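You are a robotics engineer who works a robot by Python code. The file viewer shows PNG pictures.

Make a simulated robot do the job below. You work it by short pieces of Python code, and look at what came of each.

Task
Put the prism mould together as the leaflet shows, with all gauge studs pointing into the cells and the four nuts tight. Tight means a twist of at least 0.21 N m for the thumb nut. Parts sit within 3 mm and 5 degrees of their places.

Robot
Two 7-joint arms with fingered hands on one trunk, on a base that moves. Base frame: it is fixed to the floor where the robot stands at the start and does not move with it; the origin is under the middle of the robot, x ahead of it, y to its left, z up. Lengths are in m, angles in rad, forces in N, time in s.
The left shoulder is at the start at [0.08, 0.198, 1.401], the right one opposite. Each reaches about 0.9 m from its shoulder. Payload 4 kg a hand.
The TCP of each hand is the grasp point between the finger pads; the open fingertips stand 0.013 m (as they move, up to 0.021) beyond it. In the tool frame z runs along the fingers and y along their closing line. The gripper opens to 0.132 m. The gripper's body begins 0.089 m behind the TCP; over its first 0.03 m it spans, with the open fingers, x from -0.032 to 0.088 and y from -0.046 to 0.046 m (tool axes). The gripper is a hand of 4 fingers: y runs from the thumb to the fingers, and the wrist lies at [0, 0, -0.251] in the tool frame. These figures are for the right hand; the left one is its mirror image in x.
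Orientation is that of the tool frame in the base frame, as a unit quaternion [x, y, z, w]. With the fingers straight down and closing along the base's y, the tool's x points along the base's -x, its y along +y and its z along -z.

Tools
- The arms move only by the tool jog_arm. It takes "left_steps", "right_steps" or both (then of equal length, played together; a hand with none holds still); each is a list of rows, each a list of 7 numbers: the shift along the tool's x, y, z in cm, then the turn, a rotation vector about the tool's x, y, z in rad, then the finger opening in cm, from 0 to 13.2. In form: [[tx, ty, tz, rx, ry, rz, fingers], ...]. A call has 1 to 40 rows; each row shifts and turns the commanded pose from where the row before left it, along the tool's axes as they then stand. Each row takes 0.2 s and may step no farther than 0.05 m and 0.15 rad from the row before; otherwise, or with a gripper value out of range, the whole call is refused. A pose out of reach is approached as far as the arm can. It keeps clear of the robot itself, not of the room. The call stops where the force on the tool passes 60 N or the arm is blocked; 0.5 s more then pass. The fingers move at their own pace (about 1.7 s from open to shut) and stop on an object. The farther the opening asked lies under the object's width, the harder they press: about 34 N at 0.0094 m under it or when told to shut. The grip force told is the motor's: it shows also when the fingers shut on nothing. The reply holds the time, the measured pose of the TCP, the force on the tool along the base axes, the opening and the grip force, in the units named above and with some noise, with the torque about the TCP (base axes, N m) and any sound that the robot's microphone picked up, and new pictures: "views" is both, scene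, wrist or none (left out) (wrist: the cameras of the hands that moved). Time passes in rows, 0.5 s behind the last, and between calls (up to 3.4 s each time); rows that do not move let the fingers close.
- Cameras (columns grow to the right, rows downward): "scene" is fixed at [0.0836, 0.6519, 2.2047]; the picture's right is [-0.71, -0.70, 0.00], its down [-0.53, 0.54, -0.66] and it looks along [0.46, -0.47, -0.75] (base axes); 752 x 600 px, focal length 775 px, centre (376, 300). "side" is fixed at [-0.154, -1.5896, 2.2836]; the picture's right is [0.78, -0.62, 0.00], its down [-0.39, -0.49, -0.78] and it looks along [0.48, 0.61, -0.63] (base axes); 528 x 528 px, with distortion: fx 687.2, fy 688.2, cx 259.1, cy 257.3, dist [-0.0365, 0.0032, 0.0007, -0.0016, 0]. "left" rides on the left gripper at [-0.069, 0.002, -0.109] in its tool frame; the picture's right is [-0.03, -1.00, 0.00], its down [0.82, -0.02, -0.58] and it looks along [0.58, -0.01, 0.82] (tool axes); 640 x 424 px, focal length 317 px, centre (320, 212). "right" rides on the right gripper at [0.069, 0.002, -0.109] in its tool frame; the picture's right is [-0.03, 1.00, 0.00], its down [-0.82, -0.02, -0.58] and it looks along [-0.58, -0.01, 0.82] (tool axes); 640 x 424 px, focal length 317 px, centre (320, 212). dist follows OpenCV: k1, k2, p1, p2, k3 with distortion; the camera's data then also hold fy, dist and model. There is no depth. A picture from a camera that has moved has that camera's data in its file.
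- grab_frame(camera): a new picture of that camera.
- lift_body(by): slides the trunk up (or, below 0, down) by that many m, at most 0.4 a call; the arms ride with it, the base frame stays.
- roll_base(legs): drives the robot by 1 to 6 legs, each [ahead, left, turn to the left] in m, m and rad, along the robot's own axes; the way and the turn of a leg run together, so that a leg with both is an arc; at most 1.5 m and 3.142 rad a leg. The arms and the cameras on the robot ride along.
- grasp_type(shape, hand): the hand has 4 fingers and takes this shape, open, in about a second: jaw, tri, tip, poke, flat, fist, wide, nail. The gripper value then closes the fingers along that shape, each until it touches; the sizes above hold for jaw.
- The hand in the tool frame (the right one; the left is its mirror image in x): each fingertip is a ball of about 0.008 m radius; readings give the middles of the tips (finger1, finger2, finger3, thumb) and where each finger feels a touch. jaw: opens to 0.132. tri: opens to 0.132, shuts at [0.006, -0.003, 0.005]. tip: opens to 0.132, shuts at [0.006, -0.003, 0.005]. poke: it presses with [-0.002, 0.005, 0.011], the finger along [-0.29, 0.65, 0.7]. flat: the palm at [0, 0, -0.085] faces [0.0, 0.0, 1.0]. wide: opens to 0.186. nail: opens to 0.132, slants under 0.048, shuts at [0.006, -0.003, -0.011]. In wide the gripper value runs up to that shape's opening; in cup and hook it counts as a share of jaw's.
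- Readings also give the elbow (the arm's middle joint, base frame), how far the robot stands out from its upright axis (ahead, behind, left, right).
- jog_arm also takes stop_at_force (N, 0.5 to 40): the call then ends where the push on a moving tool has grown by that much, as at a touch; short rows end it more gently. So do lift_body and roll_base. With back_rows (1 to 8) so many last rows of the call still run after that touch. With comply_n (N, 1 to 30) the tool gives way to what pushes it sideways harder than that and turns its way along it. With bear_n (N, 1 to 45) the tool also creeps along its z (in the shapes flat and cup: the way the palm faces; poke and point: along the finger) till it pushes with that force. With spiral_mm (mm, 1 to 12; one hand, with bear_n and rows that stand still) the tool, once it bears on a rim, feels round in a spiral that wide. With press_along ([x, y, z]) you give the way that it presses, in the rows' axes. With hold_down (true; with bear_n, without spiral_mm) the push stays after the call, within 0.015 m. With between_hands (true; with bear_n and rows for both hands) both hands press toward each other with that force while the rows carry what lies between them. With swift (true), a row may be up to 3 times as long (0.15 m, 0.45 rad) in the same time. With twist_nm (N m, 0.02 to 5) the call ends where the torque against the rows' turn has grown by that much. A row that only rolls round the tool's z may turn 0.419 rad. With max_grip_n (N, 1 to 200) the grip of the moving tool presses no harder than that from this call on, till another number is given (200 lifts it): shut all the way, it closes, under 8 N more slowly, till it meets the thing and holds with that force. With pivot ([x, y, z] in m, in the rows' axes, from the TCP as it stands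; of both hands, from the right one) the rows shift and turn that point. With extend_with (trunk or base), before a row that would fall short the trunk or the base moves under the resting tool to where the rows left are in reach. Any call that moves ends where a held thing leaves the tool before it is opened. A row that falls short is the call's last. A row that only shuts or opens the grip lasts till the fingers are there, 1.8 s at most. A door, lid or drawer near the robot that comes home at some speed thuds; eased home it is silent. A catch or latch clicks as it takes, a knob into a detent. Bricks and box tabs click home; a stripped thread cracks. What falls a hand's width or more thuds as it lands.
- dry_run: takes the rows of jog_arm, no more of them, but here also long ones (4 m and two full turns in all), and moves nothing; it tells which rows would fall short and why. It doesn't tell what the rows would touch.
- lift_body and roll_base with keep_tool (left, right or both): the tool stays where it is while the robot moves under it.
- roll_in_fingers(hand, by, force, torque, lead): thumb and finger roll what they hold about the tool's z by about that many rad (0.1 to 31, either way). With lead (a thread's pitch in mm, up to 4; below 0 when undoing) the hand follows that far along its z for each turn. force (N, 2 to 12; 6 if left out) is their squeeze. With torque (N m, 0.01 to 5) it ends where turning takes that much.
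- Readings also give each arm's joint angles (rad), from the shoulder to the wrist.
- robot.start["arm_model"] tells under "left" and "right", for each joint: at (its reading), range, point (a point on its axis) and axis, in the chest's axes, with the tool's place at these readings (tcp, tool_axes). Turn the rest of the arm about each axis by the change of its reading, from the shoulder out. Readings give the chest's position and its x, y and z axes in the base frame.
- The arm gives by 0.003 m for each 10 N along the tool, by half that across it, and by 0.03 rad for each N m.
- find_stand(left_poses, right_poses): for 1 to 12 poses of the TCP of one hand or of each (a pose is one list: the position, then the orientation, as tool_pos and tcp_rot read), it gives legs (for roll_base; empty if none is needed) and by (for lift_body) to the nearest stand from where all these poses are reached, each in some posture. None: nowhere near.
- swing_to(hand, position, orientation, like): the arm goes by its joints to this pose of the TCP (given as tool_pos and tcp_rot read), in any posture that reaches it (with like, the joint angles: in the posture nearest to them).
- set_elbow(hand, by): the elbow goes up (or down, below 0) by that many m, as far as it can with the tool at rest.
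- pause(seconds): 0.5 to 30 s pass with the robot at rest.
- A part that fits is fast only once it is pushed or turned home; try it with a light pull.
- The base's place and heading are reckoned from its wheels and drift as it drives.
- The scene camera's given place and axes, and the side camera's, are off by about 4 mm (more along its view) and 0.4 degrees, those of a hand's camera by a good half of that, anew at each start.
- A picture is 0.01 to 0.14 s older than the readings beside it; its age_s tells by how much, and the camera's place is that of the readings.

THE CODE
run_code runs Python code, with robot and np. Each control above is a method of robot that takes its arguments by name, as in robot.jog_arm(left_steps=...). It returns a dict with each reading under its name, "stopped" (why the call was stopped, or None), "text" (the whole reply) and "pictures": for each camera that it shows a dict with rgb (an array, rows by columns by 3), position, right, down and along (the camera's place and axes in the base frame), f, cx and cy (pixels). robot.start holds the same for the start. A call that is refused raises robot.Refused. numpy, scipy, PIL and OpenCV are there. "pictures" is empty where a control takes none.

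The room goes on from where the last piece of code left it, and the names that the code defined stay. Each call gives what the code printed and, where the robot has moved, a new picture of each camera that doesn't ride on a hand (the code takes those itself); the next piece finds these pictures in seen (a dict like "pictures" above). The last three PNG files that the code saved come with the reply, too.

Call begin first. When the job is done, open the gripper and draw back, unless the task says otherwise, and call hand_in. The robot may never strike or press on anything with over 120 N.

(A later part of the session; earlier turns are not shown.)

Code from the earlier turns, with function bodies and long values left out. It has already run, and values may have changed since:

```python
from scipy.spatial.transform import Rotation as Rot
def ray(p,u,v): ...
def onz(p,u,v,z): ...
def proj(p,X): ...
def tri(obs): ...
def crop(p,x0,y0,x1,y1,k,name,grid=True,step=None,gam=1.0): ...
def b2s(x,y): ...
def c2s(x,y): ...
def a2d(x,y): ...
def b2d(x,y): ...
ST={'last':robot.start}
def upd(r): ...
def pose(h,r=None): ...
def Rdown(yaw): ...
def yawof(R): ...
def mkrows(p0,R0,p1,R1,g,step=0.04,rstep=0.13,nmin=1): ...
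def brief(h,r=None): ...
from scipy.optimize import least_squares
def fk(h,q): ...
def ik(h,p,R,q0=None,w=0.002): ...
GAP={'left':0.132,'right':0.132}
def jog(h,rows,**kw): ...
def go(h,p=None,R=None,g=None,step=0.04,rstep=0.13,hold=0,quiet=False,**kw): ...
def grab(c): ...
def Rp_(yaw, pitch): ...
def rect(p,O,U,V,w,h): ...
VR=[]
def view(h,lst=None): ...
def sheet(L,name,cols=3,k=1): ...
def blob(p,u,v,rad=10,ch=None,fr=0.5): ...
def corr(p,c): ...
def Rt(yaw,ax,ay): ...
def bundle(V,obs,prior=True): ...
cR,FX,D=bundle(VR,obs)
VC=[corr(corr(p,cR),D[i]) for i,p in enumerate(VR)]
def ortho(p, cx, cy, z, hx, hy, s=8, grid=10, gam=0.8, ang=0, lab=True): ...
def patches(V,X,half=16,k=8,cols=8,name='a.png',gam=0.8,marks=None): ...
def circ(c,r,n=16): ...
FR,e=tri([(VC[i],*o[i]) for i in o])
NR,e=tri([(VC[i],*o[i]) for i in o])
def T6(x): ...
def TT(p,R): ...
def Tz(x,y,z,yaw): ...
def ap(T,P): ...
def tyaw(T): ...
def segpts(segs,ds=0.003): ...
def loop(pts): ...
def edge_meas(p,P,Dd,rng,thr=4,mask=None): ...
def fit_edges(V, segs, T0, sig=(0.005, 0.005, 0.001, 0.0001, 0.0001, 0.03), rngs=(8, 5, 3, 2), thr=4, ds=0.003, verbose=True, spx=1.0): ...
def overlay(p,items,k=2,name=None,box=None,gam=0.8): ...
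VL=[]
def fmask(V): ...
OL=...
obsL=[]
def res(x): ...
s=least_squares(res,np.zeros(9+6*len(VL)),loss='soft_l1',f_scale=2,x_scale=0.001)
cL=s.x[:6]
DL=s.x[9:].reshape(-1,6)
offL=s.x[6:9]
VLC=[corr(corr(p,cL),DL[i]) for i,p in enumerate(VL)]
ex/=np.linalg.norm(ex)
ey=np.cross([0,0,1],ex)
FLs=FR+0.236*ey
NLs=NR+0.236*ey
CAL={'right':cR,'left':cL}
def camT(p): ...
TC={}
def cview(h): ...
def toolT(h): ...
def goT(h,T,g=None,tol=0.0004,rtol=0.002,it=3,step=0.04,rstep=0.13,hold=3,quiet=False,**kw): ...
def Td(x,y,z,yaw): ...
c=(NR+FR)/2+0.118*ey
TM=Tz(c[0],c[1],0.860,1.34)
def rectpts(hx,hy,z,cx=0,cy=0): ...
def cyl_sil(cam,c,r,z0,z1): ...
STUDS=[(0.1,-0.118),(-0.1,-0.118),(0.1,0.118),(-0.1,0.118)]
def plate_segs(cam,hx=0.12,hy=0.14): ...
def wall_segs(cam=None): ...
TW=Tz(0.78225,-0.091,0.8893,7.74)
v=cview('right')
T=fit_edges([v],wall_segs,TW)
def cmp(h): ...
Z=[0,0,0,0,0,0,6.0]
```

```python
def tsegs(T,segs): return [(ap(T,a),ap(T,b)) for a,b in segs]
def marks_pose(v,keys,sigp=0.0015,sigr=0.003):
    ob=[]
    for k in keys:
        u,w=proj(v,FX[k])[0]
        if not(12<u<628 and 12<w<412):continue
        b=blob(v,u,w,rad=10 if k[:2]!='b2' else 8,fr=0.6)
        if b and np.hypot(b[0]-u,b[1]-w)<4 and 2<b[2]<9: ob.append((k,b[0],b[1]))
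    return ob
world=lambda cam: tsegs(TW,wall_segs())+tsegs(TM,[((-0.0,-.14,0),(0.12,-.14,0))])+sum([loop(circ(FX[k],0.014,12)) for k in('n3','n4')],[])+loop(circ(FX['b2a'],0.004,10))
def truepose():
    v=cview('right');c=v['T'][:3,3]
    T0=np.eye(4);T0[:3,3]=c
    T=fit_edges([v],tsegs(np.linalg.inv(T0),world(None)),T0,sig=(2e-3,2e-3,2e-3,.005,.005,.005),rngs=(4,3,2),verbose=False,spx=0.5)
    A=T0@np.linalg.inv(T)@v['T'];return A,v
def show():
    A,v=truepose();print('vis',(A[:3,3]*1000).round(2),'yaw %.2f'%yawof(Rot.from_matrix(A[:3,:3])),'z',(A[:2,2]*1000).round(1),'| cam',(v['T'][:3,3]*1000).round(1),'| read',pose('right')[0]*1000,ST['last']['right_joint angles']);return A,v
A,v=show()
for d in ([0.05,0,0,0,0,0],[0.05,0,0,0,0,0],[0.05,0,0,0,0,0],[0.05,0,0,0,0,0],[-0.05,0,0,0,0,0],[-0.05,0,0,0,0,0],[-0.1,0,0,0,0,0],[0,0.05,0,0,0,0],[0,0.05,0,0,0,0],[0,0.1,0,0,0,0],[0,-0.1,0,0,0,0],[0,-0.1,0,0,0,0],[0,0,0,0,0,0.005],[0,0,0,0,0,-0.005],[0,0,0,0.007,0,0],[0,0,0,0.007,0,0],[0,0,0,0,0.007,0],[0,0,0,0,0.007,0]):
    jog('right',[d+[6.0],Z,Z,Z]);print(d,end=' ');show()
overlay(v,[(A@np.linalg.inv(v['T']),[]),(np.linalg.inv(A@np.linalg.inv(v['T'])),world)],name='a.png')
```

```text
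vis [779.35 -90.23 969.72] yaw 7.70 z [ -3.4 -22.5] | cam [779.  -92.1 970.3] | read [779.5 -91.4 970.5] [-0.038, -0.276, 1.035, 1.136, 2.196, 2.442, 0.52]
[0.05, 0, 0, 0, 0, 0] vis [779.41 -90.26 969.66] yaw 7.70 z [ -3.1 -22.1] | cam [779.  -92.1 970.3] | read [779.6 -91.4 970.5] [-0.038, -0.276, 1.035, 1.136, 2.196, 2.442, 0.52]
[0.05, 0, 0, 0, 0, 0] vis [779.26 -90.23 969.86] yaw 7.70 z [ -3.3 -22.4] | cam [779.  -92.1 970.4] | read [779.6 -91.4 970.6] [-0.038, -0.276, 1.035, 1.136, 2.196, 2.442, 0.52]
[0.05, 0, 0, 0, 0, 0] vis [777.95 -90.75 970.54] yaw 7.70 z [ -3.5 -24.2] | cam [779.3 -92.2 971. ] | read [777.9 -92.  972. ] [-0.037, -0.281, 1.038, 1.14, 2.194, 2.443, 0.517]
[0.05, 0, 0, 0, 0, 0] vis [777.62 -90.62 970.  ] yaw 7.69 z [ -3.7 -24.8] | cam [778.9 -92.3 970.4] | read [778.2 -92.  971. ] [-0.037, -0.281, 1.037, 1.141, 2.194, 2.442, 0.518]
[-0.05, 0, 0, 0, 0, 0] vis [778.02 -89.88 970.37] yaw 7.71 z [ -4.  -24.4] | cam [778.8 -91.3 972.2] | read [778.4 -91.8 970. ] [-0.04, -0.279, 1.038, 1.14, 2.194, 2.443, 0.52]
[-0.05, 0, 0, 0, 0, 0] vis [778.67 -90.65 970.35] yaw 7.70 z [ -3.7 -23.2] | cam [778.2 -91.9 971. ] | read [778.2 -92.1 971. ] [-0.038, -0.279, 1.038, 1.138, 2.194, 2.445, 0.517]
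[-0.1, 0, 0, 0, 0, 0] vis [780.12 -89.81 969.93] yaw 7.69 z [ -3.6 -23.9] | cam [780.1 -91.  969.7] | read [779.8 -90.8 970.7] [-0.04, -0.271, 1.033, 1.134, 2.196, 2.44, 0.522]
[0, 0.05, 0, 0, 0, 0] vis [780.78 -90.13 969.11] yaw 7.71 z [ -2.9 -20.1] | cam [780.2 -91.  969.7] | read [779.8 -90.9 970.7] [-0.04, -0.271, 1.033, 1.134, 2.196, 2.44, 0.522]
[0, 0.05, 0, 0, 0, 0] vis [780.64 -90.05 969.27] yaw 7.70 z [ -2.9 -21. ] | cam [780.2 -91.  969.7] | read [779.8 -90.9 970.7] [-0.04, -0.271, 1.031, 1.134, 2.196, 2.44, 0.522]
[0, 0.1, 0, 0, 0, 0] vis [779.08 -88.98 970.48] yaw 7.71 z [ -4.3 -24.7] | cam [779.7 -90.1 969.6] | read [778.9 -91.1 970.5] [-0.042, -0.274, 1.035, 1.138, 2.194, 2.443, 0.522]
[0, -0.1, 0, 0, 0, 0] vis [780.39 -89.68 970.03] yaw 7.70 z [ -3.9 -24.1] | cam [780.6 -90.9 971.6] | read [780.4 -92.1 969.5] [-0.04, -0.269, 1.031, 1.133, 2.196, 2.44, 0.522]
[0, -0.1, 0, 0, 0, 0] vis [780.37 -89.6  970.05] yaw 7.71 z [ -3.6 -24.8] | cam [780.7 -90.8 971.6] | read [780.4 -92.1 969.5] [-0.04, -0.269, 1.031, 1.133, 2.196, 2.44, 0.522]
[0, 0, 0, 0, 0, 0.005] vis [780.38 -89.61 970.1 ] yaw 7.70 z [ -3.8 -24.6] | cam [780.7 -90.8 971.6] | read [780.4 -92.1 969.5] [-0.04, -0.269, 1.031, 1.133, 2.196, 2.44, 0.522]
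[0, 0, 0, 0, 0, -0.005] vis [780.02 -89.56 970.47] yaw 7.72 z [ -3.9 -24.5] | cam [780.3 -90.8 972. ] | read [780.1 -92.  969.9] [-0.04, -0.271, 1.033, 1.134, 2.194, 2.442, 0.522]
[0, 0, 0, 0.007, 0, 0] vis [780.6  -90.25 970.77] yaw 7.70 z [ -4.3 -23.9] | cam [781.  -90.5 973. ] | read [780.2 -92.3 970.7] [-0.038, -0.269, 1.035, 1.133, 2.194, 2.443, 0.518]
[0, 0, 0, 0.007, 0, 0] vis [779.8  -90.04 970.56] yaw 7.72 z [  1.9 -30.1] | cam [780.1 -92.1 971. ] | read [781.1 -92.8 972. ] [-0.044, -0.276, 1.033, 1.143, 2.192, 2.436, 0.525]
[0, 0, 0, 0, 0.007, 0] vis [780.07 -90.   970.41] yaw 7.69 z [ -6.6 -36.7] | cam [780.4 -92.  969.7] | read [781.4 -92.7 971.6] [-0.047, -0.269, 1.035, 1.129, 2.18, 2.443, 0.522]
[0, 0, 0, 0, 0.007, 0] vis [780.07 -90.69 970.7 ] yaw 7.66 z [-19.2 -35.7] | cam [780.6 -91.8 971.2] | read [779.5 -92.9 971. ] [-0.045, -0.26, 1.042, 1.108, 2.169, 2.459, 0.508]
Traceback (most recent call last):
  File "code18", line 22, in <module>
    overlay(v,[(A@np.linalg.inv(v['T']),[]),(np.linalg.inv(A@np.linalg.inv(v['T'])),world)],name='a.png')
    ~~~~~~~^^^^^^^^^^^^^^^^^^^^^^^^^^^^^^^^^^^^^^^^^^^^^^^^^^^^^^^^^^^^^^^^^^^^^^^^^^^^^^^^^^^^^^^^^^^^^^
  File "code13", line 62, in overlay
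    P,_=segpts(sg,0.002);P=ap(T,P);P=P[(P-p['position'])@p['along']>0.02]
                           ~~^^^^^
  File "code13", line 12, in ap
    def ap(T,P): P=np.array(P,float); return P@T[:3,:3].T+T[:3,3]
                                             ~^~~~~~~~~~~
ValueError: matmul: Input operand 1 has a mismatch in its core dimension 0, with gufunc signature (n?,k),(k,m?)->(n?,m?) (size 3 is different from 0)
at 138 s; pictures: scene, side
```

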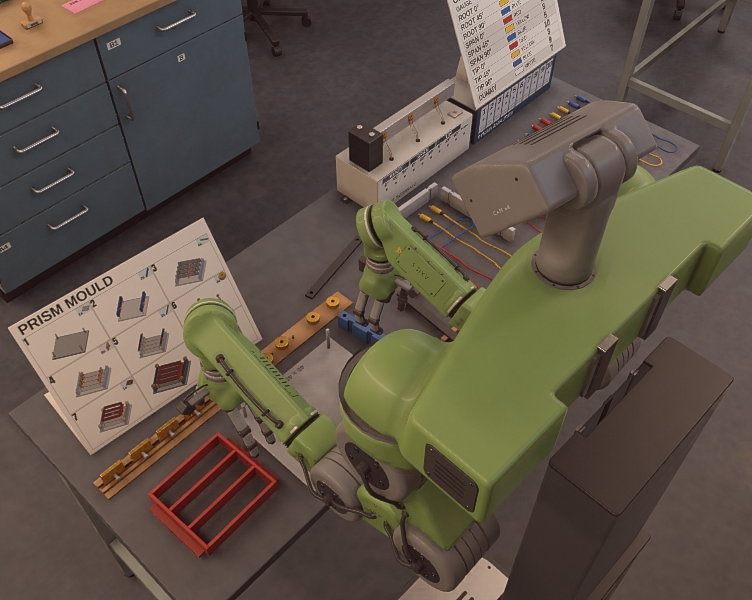

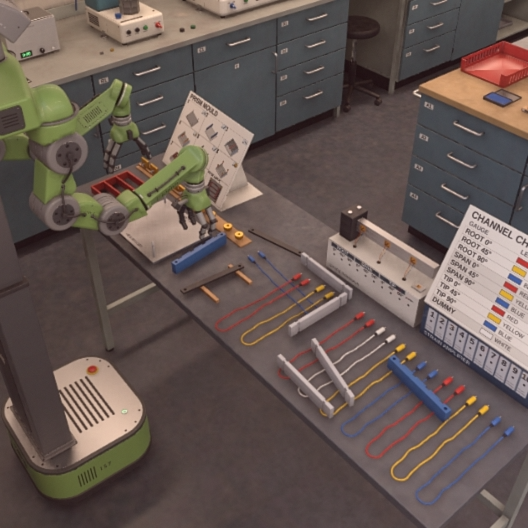

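```python
CMD={}
def RT(T): return Rot.from_matrix(T[:3,:3])
def blend(A,B,a): return TT(A[:3,3]*(1-a)+B[:3,3]*a, RT(A)*Rot.from_rotvec(a*(RT(A).inv()*RT(B)).as_rotvec()))
LV={}
def meas(h):
    v=cview(h);LV[h]=v;return blend(v['T'],TT(*pose(h)),0.35)
def sync(h): CMD[h]=meas(h)
def zrow(h): return [0,0,0,0,0,0,GAP[h]*100]
def info(h,tag=''):
    r=ST['last'];M=blend(LV[h]['T'],TT(*pose(h)),0.35)
    print(tag,h,'p',(M[:3,3]*1000).round(1),'yaw %.2f'%yawof(RT(M)),'tilt',(M[:2,2]*1000).round(0),'F',r[h+'_ft_force'],'T',r[h+'_wrist_torque'],'gap %.1f gf %.0f'%(r[h+'_finger_gap']*1000,r[h+'_finger_force']),r['stopped'] or '')
def mv(h,T,g=None,step=0.04,rstep=0.13,hold=3,a=0.35,quiet=False,nmin=1,**kw):
    if g is not None: GAP[h]=g
    Ts=T if isinstance(T,list) else [T]
    rows=[];C=CMD[h]
    for T in Ts:
        rows+=mkrows(C[:3,3],RT(C),T[:3,3],RT(T),GAP[h],step,rstep,nmin);C=T
    r=jog(h,rows+[zrow(h)]*hold,**kw)
    M=meas(h)
    bad=bool(r['stopped']) or 'out of reach' in r['text']
    if bad or 'comply_n' in kw or 'bear_n' in kw or np.linalg.norm(M[:3,3]-T[:3,3])>0.006: CMD[h]=M
    else: CMD[h]=blend(T,M,a)
    if not quiet: info(h)
    if 'out of reach' in r['text']: raise RuntimeError('out of reach')
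    return r
def sh(T,dx=0,dy=0,dz=0):
    T=T.copy();T[:3,3]+=[dx,dy,dz];return T
def grip(h,g,n=2,**kw):
    GAP[h]=g;r=jog(h,[zrow(h)]*n,**kw);meas(h);info(h,'grip');return r
sync('right');sync('left')
mv('right',Td(0.78225,-0.091,0.96,7.74),g=0.05,a=0.6)
mv('right',Td(0.78225,-0.091,0.94,7.74))
mv('right',Td(0.78225,-0.091,0.915,7.74))
v=LV['right'];T=fit_edges([v],wall_segs,TW,sig=(5e-3,5e-3,5e-4,1e-4,1e-4,0.03));overlay(v,[(T,wall_segs)],name='a.png')
print(np.linalg.inv(v['T'])@T)
```

```text
right p [782.1 -89.7 958.6] yaw 7.82 tilt [-1.  1.] F [-0.7, 0.0, 0.1] T [0.01, 0.04, -0.02] gap 48.9 gf 0 
 right p [780.8 -90.7 940.6] yaw 7.84 tilt [-0.  2.] F [0.5, 0.4, -0.4] T [0.0, 0.0, -0.01] gap 49.5 gf 0 
 right p [782.9 -89.2 915.5] yaw 7.86 tilt [-0.  1.] F [0.0, -0.3, -0.2] T [0.01, 0.01, -0.01] gap 49.5 gf 0 
  fit: n 136 inl 106 med 0.18 dx mm [ 1.16  0.6  -0.21] deg [-0.   -0.    0.14] sd [0.5  0.06 0.38 0.01 0.01 0.06]
[[-1.     -0.0002  0.0001 -0.0001]
 [-0.0002  1.      0.0009 -0.0014]
 [-0.0001  0.0009 -1.      0.0264]
 [ 0.      0.      0.      1.    ]]
at 141 s; pictures: scene, side, a.png
```

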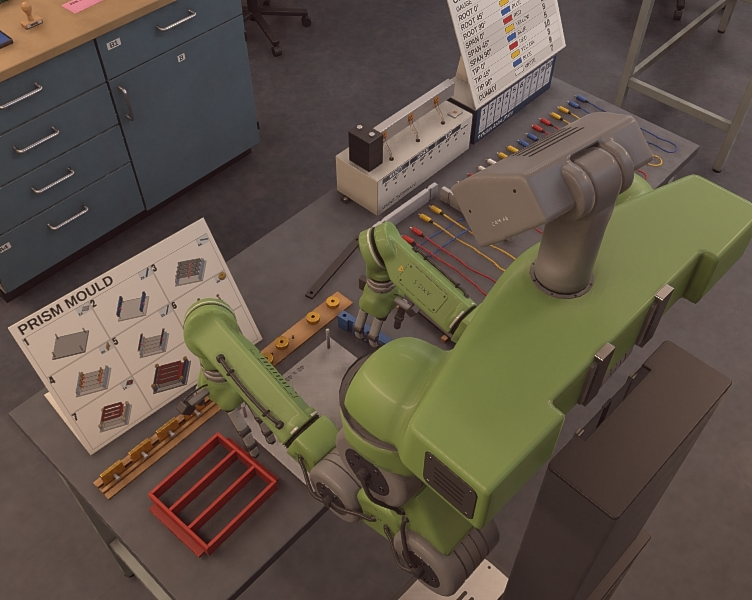

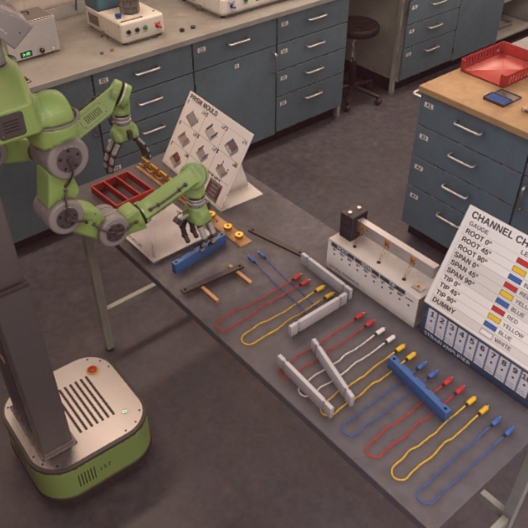

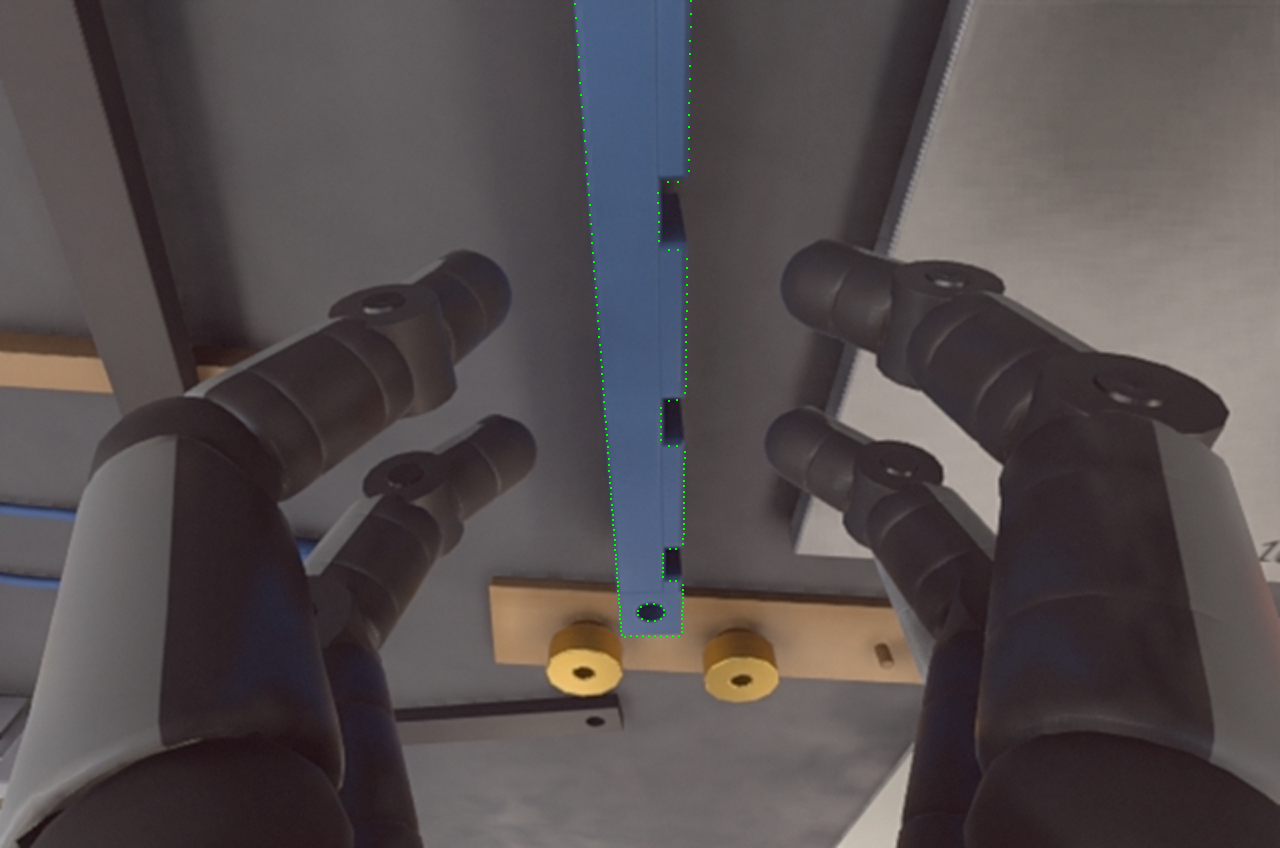

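```python
mv('right',Td(0.78225,-0.0915,0.880,7.74),step=0.008,stop_at_force=6)
v0=LV['right'];Tpre=fit_edges([v0],wall_segs,TW,sig=(5e-3,5e-3,1e-3,1e-4,1e-4,0.03));print(np.linalg.inv(v0['T'])@Tpre)
grip('right',0.024,n=1)
r=grip('right',0.0,n=3);print(r['text'])
v1=LV['right'];T=fit_edges([v1],wall_segs,TW,sig=(5e-3,5e-3,1e-3,1e-4,1e-4,0.03));print(np.linalg.inv(v1['T'])@T)
overlay(v1,[(T,wall_segs)],name='a.png')
mv('right',sh(CMD['right'],dz=0.02),step=0.005,hold=4)
v2=LV['right'];G=np.linalg.inv(v1['T'])@T
T=fit_edges([v2],wall_segs,v2['T']@G,sig=(2e-3,2e-3,1e-3,1e-3,1e-2,0.02));G=np.linalg.inv(v2['T'])@T;print(G)
overlay(v2,[(T,wall_segs)],name='b.png')
```

```text
right p [782.1 -92.1 879.4] yaw 7.82 tilt [-0.  1.] F [0.3, 0.4, 0.2] T [0.01, -0.02, -0.01] gap 49.5 gf 0 
  fit: n 130 inl 103 med 0.15 dx mm [ 1.42 -0.05 -0.07] deg [-0.   -0.    0.07] sd [0.62 0.04 0.34 0.01 0.01 0.05]
[[-1.     -0.0005  0.     -0.0022]
 [-0.0005  1.      0.0004  0.0008]
 [-0.      0.0004 -1.     -0.0094]
 [ 0.      0.      0.      1.    ]]
grip right p [782.  -91.9 879.9] yaw 7.82 tilt [0. 0.] F [-0.8, 0.1, 0.4] T [0.01, -0.01, -0.02] gap 21.3 gf 0 
grip right p [783.4 -91.8 879.4] yaw 7.86 tilt [-1.  1.] F [0.1, 1.1, -1.2] T [-0.01, 0.04, -0.02] gap 15.8 gf 34 
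t: 146.2
left_tool_pos: [0.7636, 0.3017, 1.04]
left_tcp_rot: [-0.706, 0.708, 0.003, -0.003]
left_ft_force: [0.6, 0.1, 0.0]
left_mean force: [0.06, -0.03, 0.02]
left_wrist_torque: [-0.03, 0.03, 0.01]
left_finger_gap: 0.1317
left_finger_force: 0.0
left_shape: jaw
left_fingertips: [[-0.0177, 0.0736, 0.0047], [0.0183, 0.0737, 0.0052], [0.0173, -0.0736, 0.0052], [-0.0184, -0.0736, 0.0054]]
left_joint angles: [0.031, -0.534, 1.613, 0.874, 2.108, 2.562, -1.052]
left_elbow: [0.4643, 0.2967, 1.2076]
right_tool_pos: [0.7829, -0.0912, 0.8796]
right_tcp_rot: [-0.068, 0.998, 0.001, 0.0]
right_ft_force: [0.1, 1.1, -1.2]
right_mean force: [-0.05, 0.04, -0.19]
right_wrist_torque: [-0.01, 0.04, -0.02]
right_finger_gap: 0.0158
right_finger_force: 34.4
right_shape: jaw
right_fingertips: [[0.0181, 0.0147, 0.0051], [-0.0185, 0.0155, 0.0048], [-0.0187, -0.0137, 0.0036], [0.0179, -0.0138, 0.0041]]
right_touch: [[0.0178, 0.0105, 0.0053], [-0.0186, 0.0113, 0.0058], [-0.0182, -0.0086, 0.0043], [0.0186, -0.009, 0.0036]]
right_joint angles: [-0.033, -0.173, 0.744, 1.169, 2.391, 2.159, 0.703]
right_elbow: [0.4734, -0.0969, 1.117]
right joints allow a turn about the tool's z of: [2.269, -3.84]
trunk travel left (down, up): [-0.812, 0.028]
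robot x, y, heading: [0.306, 0.0964, -0.017]
stands out: [0.542, 0.275, 0.304, 0.275]
chest position: [0.3071, 0.0973, 1.4032]
chest axes: [[0.9999, -0.0115, -0.0023], [0.0115, 0.9999, 0.0001], [0.0023, -0.0001, 1.0]]
  fit: n 136 inl 102 med 0.25 dx mm [ 3.38 -0.63  0.34] deg [-0.  -0.  -0.2] sd [0.31 0.04 0.24 0.01 0.01 0.05]
[[-1.     -0.0063  0.0018 -0.0022]
 [-0.0063  1.      0.0007  0.0006]
 [-0.0018  0.0007 -1.     -0.0104]
 [ 0.      0.      0.      1.    ]]
 right p [782.3 -91.9 899. ] yaw 7.82 tilt [0. 2.] F [-0.4, -0.1, -4.8] T [0.04, 0.04, 0.01] gap 15.8 gf 34 
  fit: n 138 inl 93 med 0.32 dx mm [-0.6  -0.05 -0.59] deg [-0.   -0.61  0.05] sd [0.53 0.06 0.52 0.06 0.22 0.06]
[[-0.9999 -0.0054  0.0125 -0.0016]
 [-0.0054  1.      0.0008  0.0006]
 [-0.0125  0.0008 -0.9999 -0.0098]
 [ 0.      0.      0.      1.    ]]
at 149 s; pictures: scene, side, a.png, b.png
```

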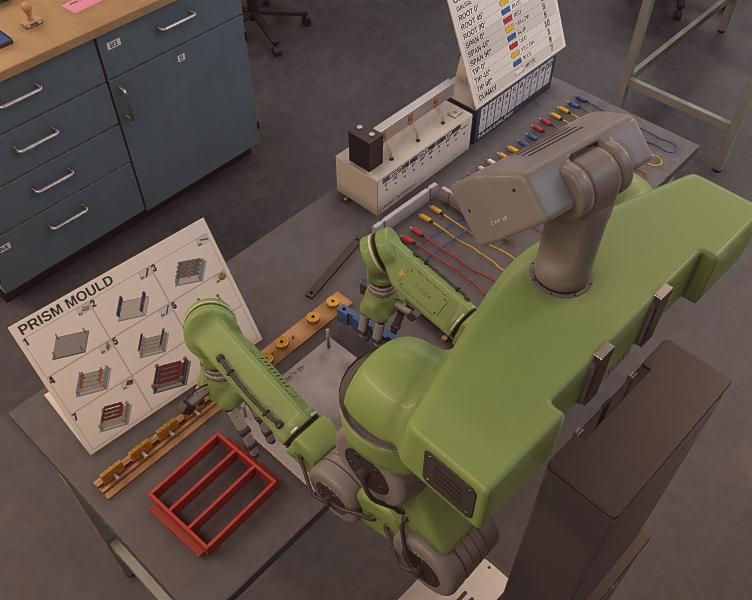

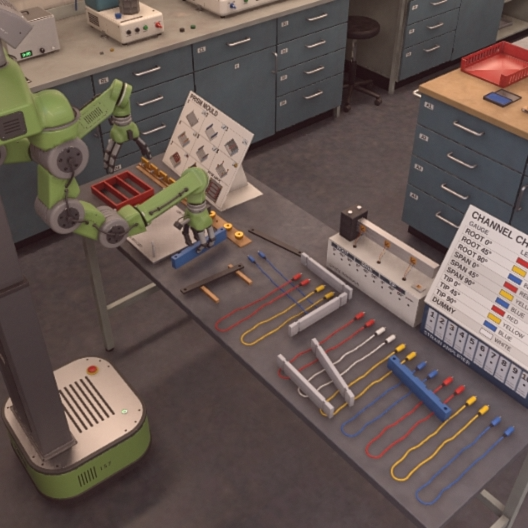

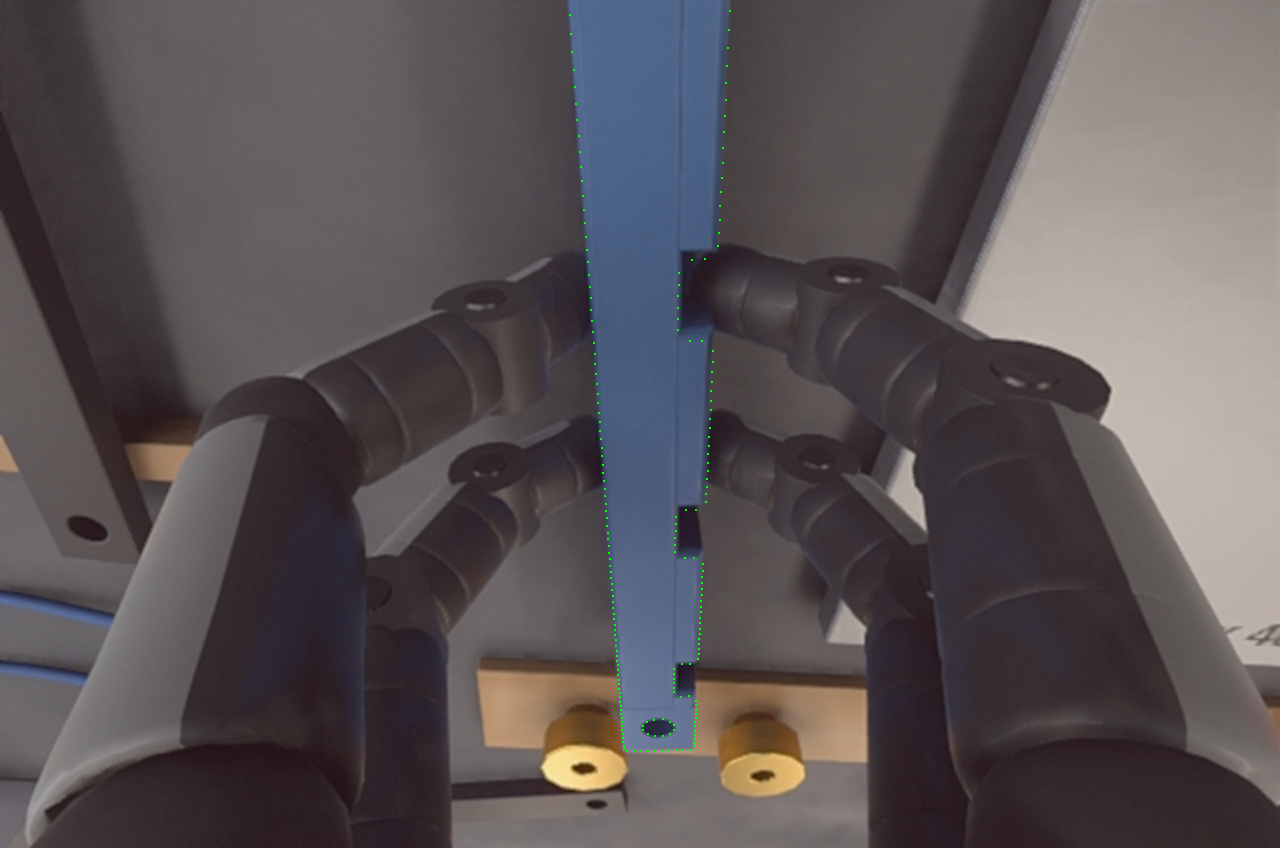

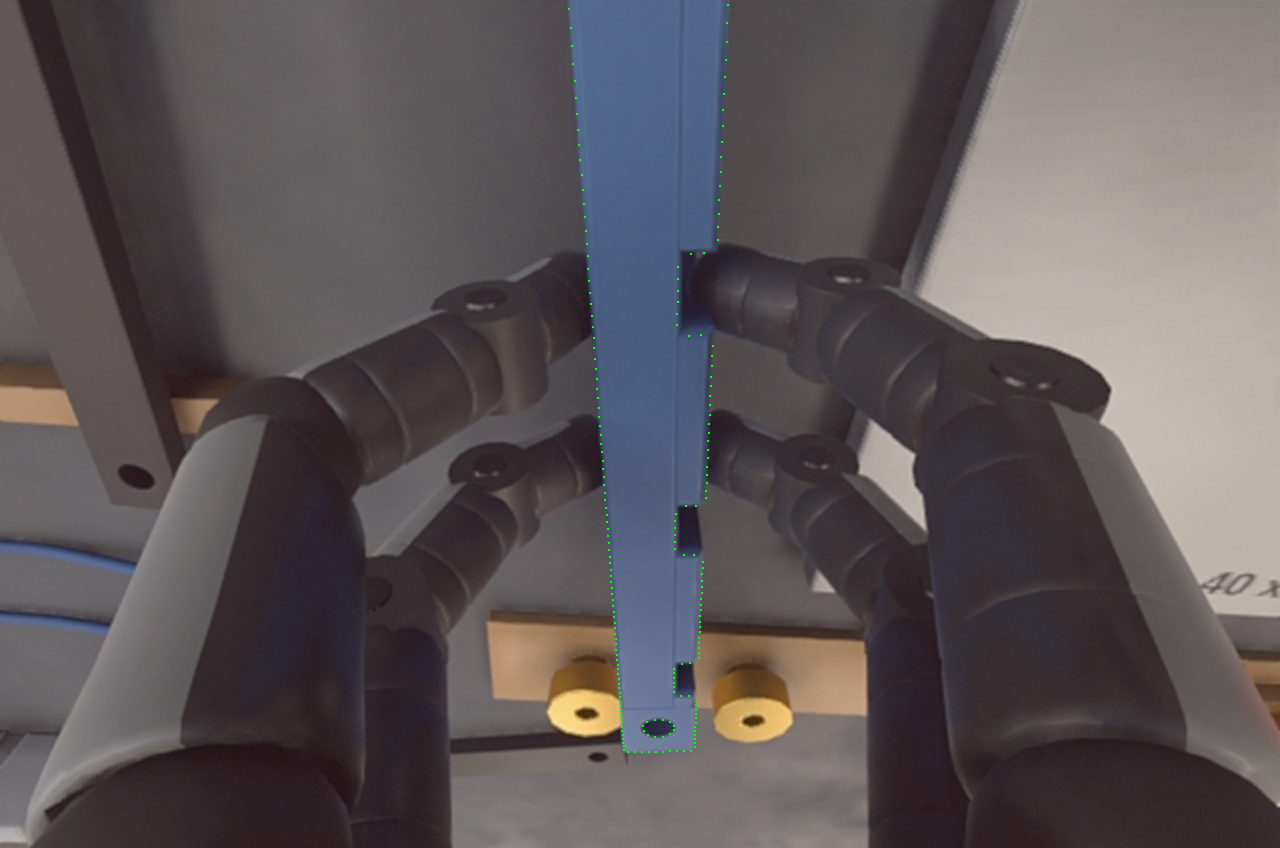

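```python
def segpts(segs,ds=0.003):
    P=[];Dd=[]
    for s in segs:
        a=np.array(s[0],float);b=np.array(s[1],float);L=np.linalg.norm(b-a);n=s[2] if len(s)>2 else max(1,int(round(L/ds)))
        for t in (np.arange(n)+.5)/n: P.append(a+t*(b-a));Dd.append((b-a)/L)
    return np.array(P).reshape(-1,3),np.array(Dd).reshape(-1,3)
def tsegs(T,segs): return [(ap(T,s[0]),ap(T,s[1]),*s[2:]) for s in segs]
def wall_segs(cam=None):
    s=[((-.112,-.01,0),(.112,-.01,0),40),((-.112,-.009,0),(-.112,.009,0),8),((.112,-.009,0),(.112,.009,0),8)]
    xs=[-.112,-.085,-.071,-.033,-.019,.019,.033,.071,.085,.112]
    for i in range(9):
        y=0.01 if i%2==0 else 0.004
        s.append(((xs[i]+.002,y,0),(xs[i+1]-.002,y,0),6 if i%2==0 else 2))
        if i>0:s.append(((xs[i],.0055,0),(xs[i],.0085,0),6))
    for x in(-.1,.1): s+=loop(circ((x,0,0),0.0045,16))
    return s
for v in (v0,v1):
    T=fit_edges([v],wall_segs,TW,sig=(5e-3,5e-3,1e-3,1e-4,1e-3,0.03));print((np.linalg.inv(v['T'])@T)[:3,3])
G=np.linalg.inv(v1['T'])@T
T=fit_edges([v2],wall_segs,v2['T']@G,sig=(2e-3,2e-3,1e-3,1e-3,3e-3,0.02));G=np.linalg.inv(v2['T'])@T;print(G)
overlay(v2,[(T,wall_segs)],k=4,box=(260,80,400,400),name='a.png')
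TWgoal=TM@Tz(0,-0.118,0.040,0)
def tool_for(Tobj,G): return Tobj@np.linalg.inv(G)
mv('right',sh(CMD['right'],dz=0.075),step=0.02)
mv('right',tool_for(sh(TWgoal,dz=0.080),G),step=0.02)
mv('left',TT([0.757,0.17,0.975],Rt(91,-15,0)))
vl=cview('left');vr=cview('right')
overlay(vl,[(vr['T']@G,wall_segs),(TM,plate_segs)],k=2.5,name='b.png')
overlay(vr,[(vr['T']@G,wall_segs),(TM,plate_segs)],name='c.png')
```

```text
fit: n 117 inl 92 med 0.25 dx mm [-0.04 -0.03  0.69] deg [ 0.   -0.02  0.05] sd [0.16 0.06 0.2  0.01 0.05 0.06]
[-0.0007  0.0009 -0.0101]
  fit: n 116 inl 86 med 0.31 dx mm [ 1.62 -0.57  1.33] deg [-0.   -0.02 -0.24] sd [0.17 0.07 0.21 0.01 0.06 0.07]
[-0.0004  0.0007 -0.0114]
  fit: n 118 inl 89 med 0.26 dx mm [-0.04 -0.   -0.06] deg [-0.   -0.11  0.01] sd [0.22 0.07 0.32 0.06 0.13 0.07]
[[-1.     -0.0067  0.0041 -0.0004]
 [-0.0067  1.      0.0008  0.0007]
 [-0.0041  0.0007 -1.     -0.0113]
 [ 0.      0.      0.      1.    ]]
 right p [782.4 -91.9 974.6] yaw 7.80 tilt [-1.  2.] F [0.2, 1.0, -3.9] T [-0.01, 0.01, -0.02] gap 15.8 gf 34 
 right p [757.3  -7.9 968.7] yaw 1.62 tilt [-1. -4.] F [-0.4, 0.2, -3.9] T [-0.01, -0.01, -0.02] gap 15.7 gf 34 
 left p [756.2 166.7 978.9] yaw 91.14 tilt [   2. -254.] F [-0.2, 0.3, 0.5] T [0.0, -0.02, 0.01] gap 131.7 gf 0
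at 153 s; pictures: scene, side, a.png, b.png, c.png
```

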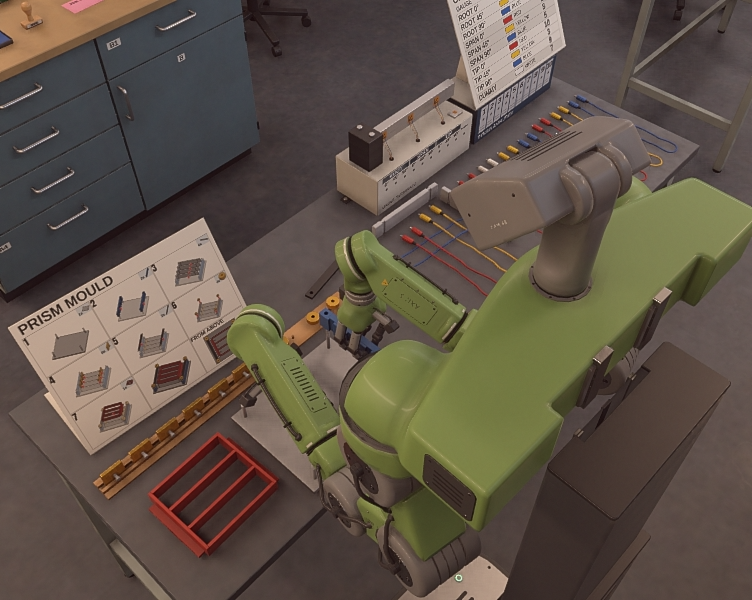

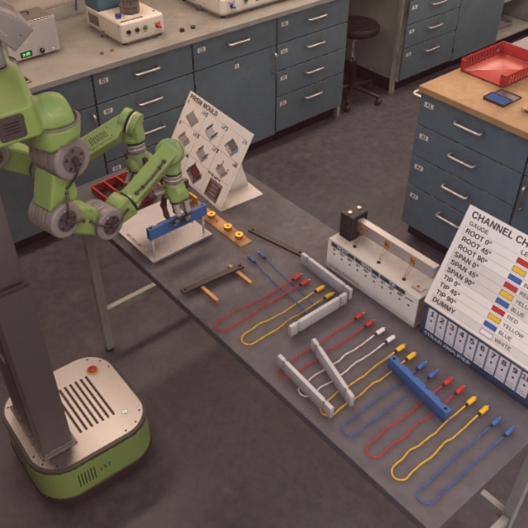

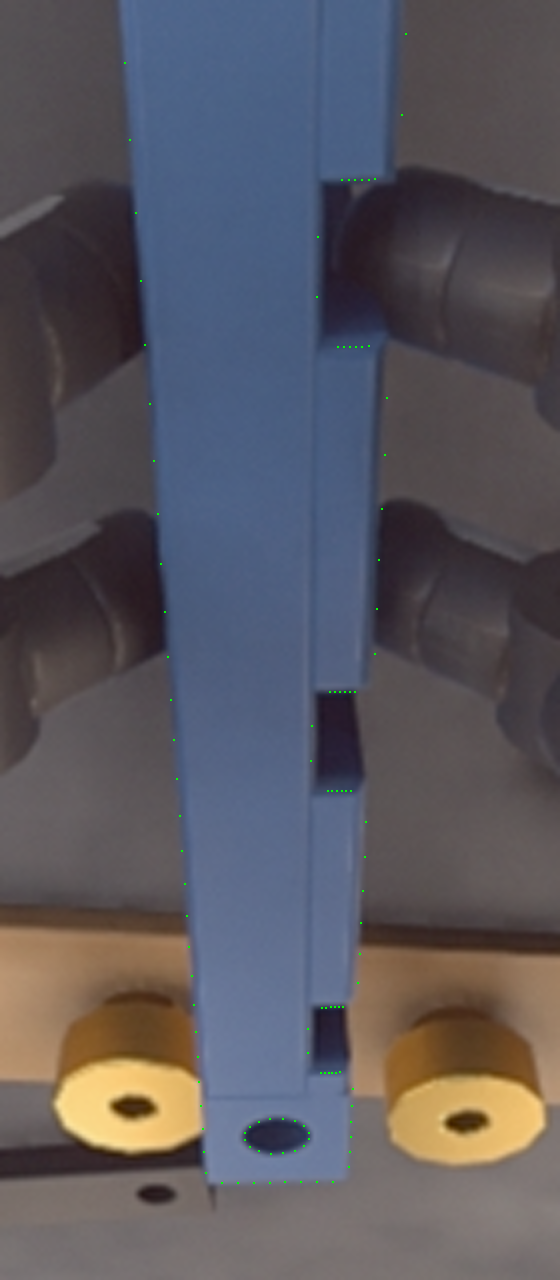

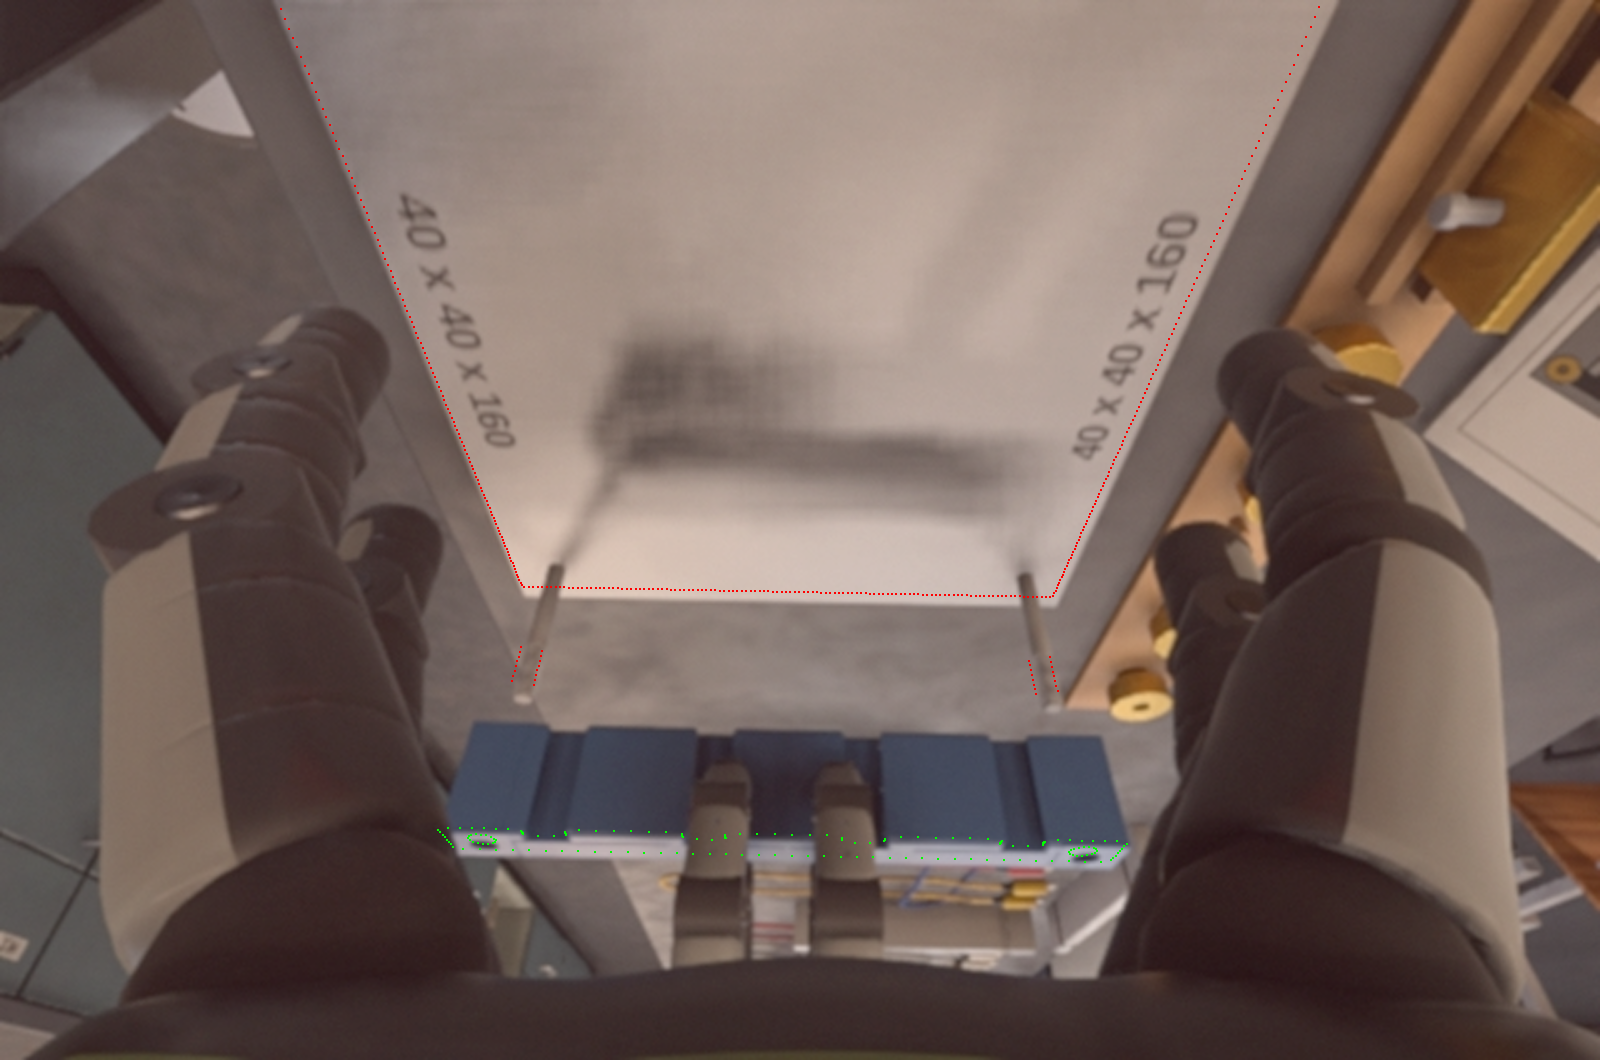

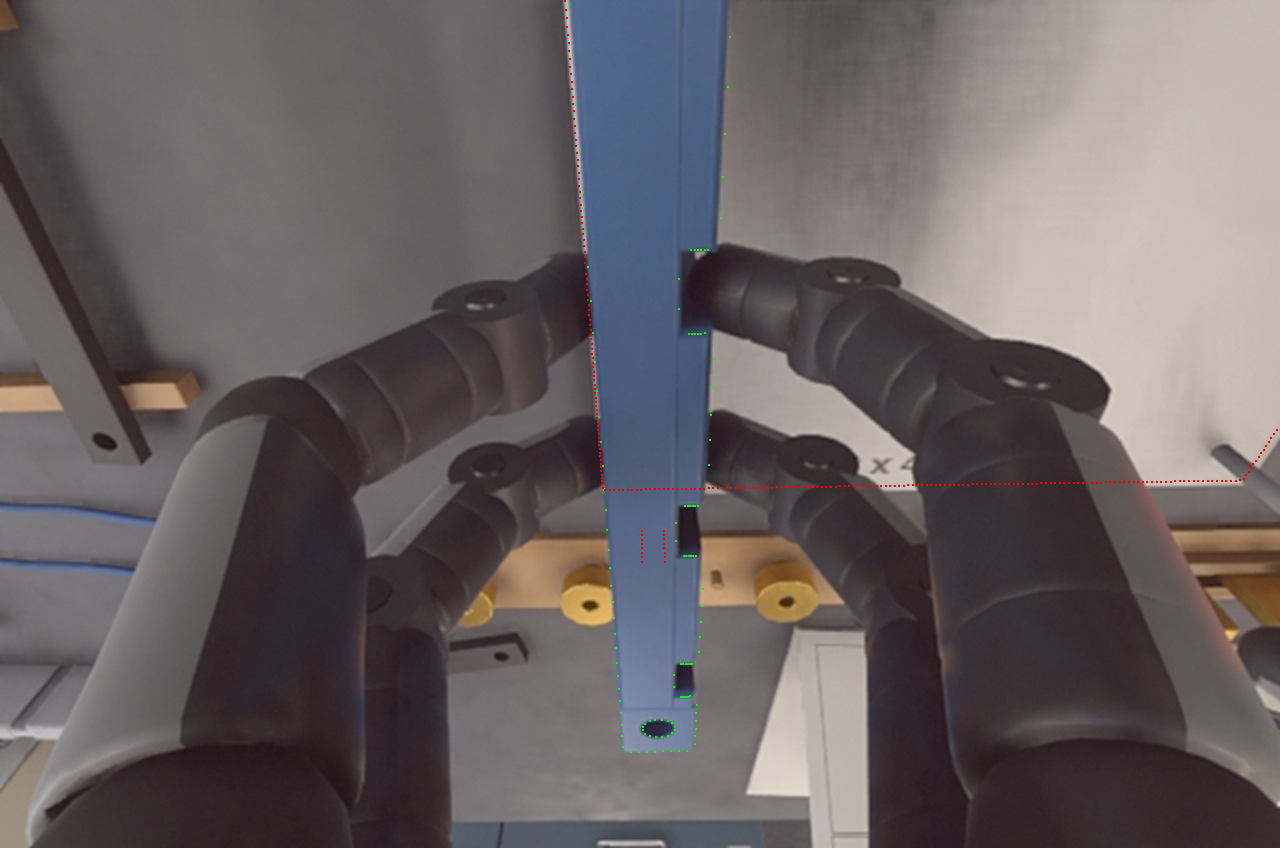

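```python
for hx,hy in((0.12,0.14),):
    T=fit_edges([VC[i] for i in (0,1,2,3,4,6,9,10,11)],lambda c:loop(rectpts(hx,hy,0)),TM,sig=(2e-3,2e-3,3e-3,1e-4,1e-4,0.01),rngs=(3,2));print(T[:3,3],tyaw(T))
    T2=fit_edges([VLC[i] for i in (0,1,2,3,4,5,6,7,9,10,11)],lambda c:loop(rectpts(hx,hy,0)),TM,sig=(2e-3,2e-3,3e-3,1e-4,1e-4,0.01),rngs=(3,2));print(T2[:3,3],tyaw(T2))
print(TM[:3,3])
mv('right',tool_for(sh(TWgoal,dz=0.071),G),step=0.003,hold=5,stop_at_force=4)
vl=cview('left');vr=cview('right');print(((np.linalg.inv(TM)@vr['T']@G)[:3,3])*1000,tyaw(np.linalg.inv(TM)@vr['T']@G))
def wall_side(cam=None):
    s=wall_segs()
    xs=[-.112,-.085,-.071,-.033,-.019,.019,.033,.071,.085,.112]
    for i in range(0,9,2): s.append(((xs[i],.01,-.04),(xs[i+1],.01,-.04)))
    for x in(-.112,.112): s.append(((x,.01,-.04),(x,.01,0)))
    return s
overlay(vl,[(vr['T']@G,wall_side),(TM,plate_segs)],k=5,box=(160,200,480,360),name='b.png')
```

```text
fit: n 1870 inl 1794 med 0.14 dx mm [-0.03  0.03  3.05] deg [0.   0.   0.09] sd [0.04 0.04 0.06 0.01 0.01 0.02]
[0.7542 0.1103 0.863 ] 1.428724833250811
  fit: n 1987 inl 1877 med 0.17 dx mm [ 0.34 -0.03  2.69] deg [-0.   -0.    0.04] sd [0.03 0.05 0.05 0.01 0.01 0.02]
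[0.7546 0.1103 0.8627] 1.3783049579321145
[0.7543 0.1103 0.86  ]
 right p [757.   -7.  960.3] yaw 1.61 tilt [-3. -2.] F [-0.4, 1.2, -3.0] T [0.02, 0.02, 0.03] gap 15.7 gf 34 
[   0.3239 -115.9903  111.4665] -0.051177520868090944
at 155 s; pictures: scene, side, b.png
```

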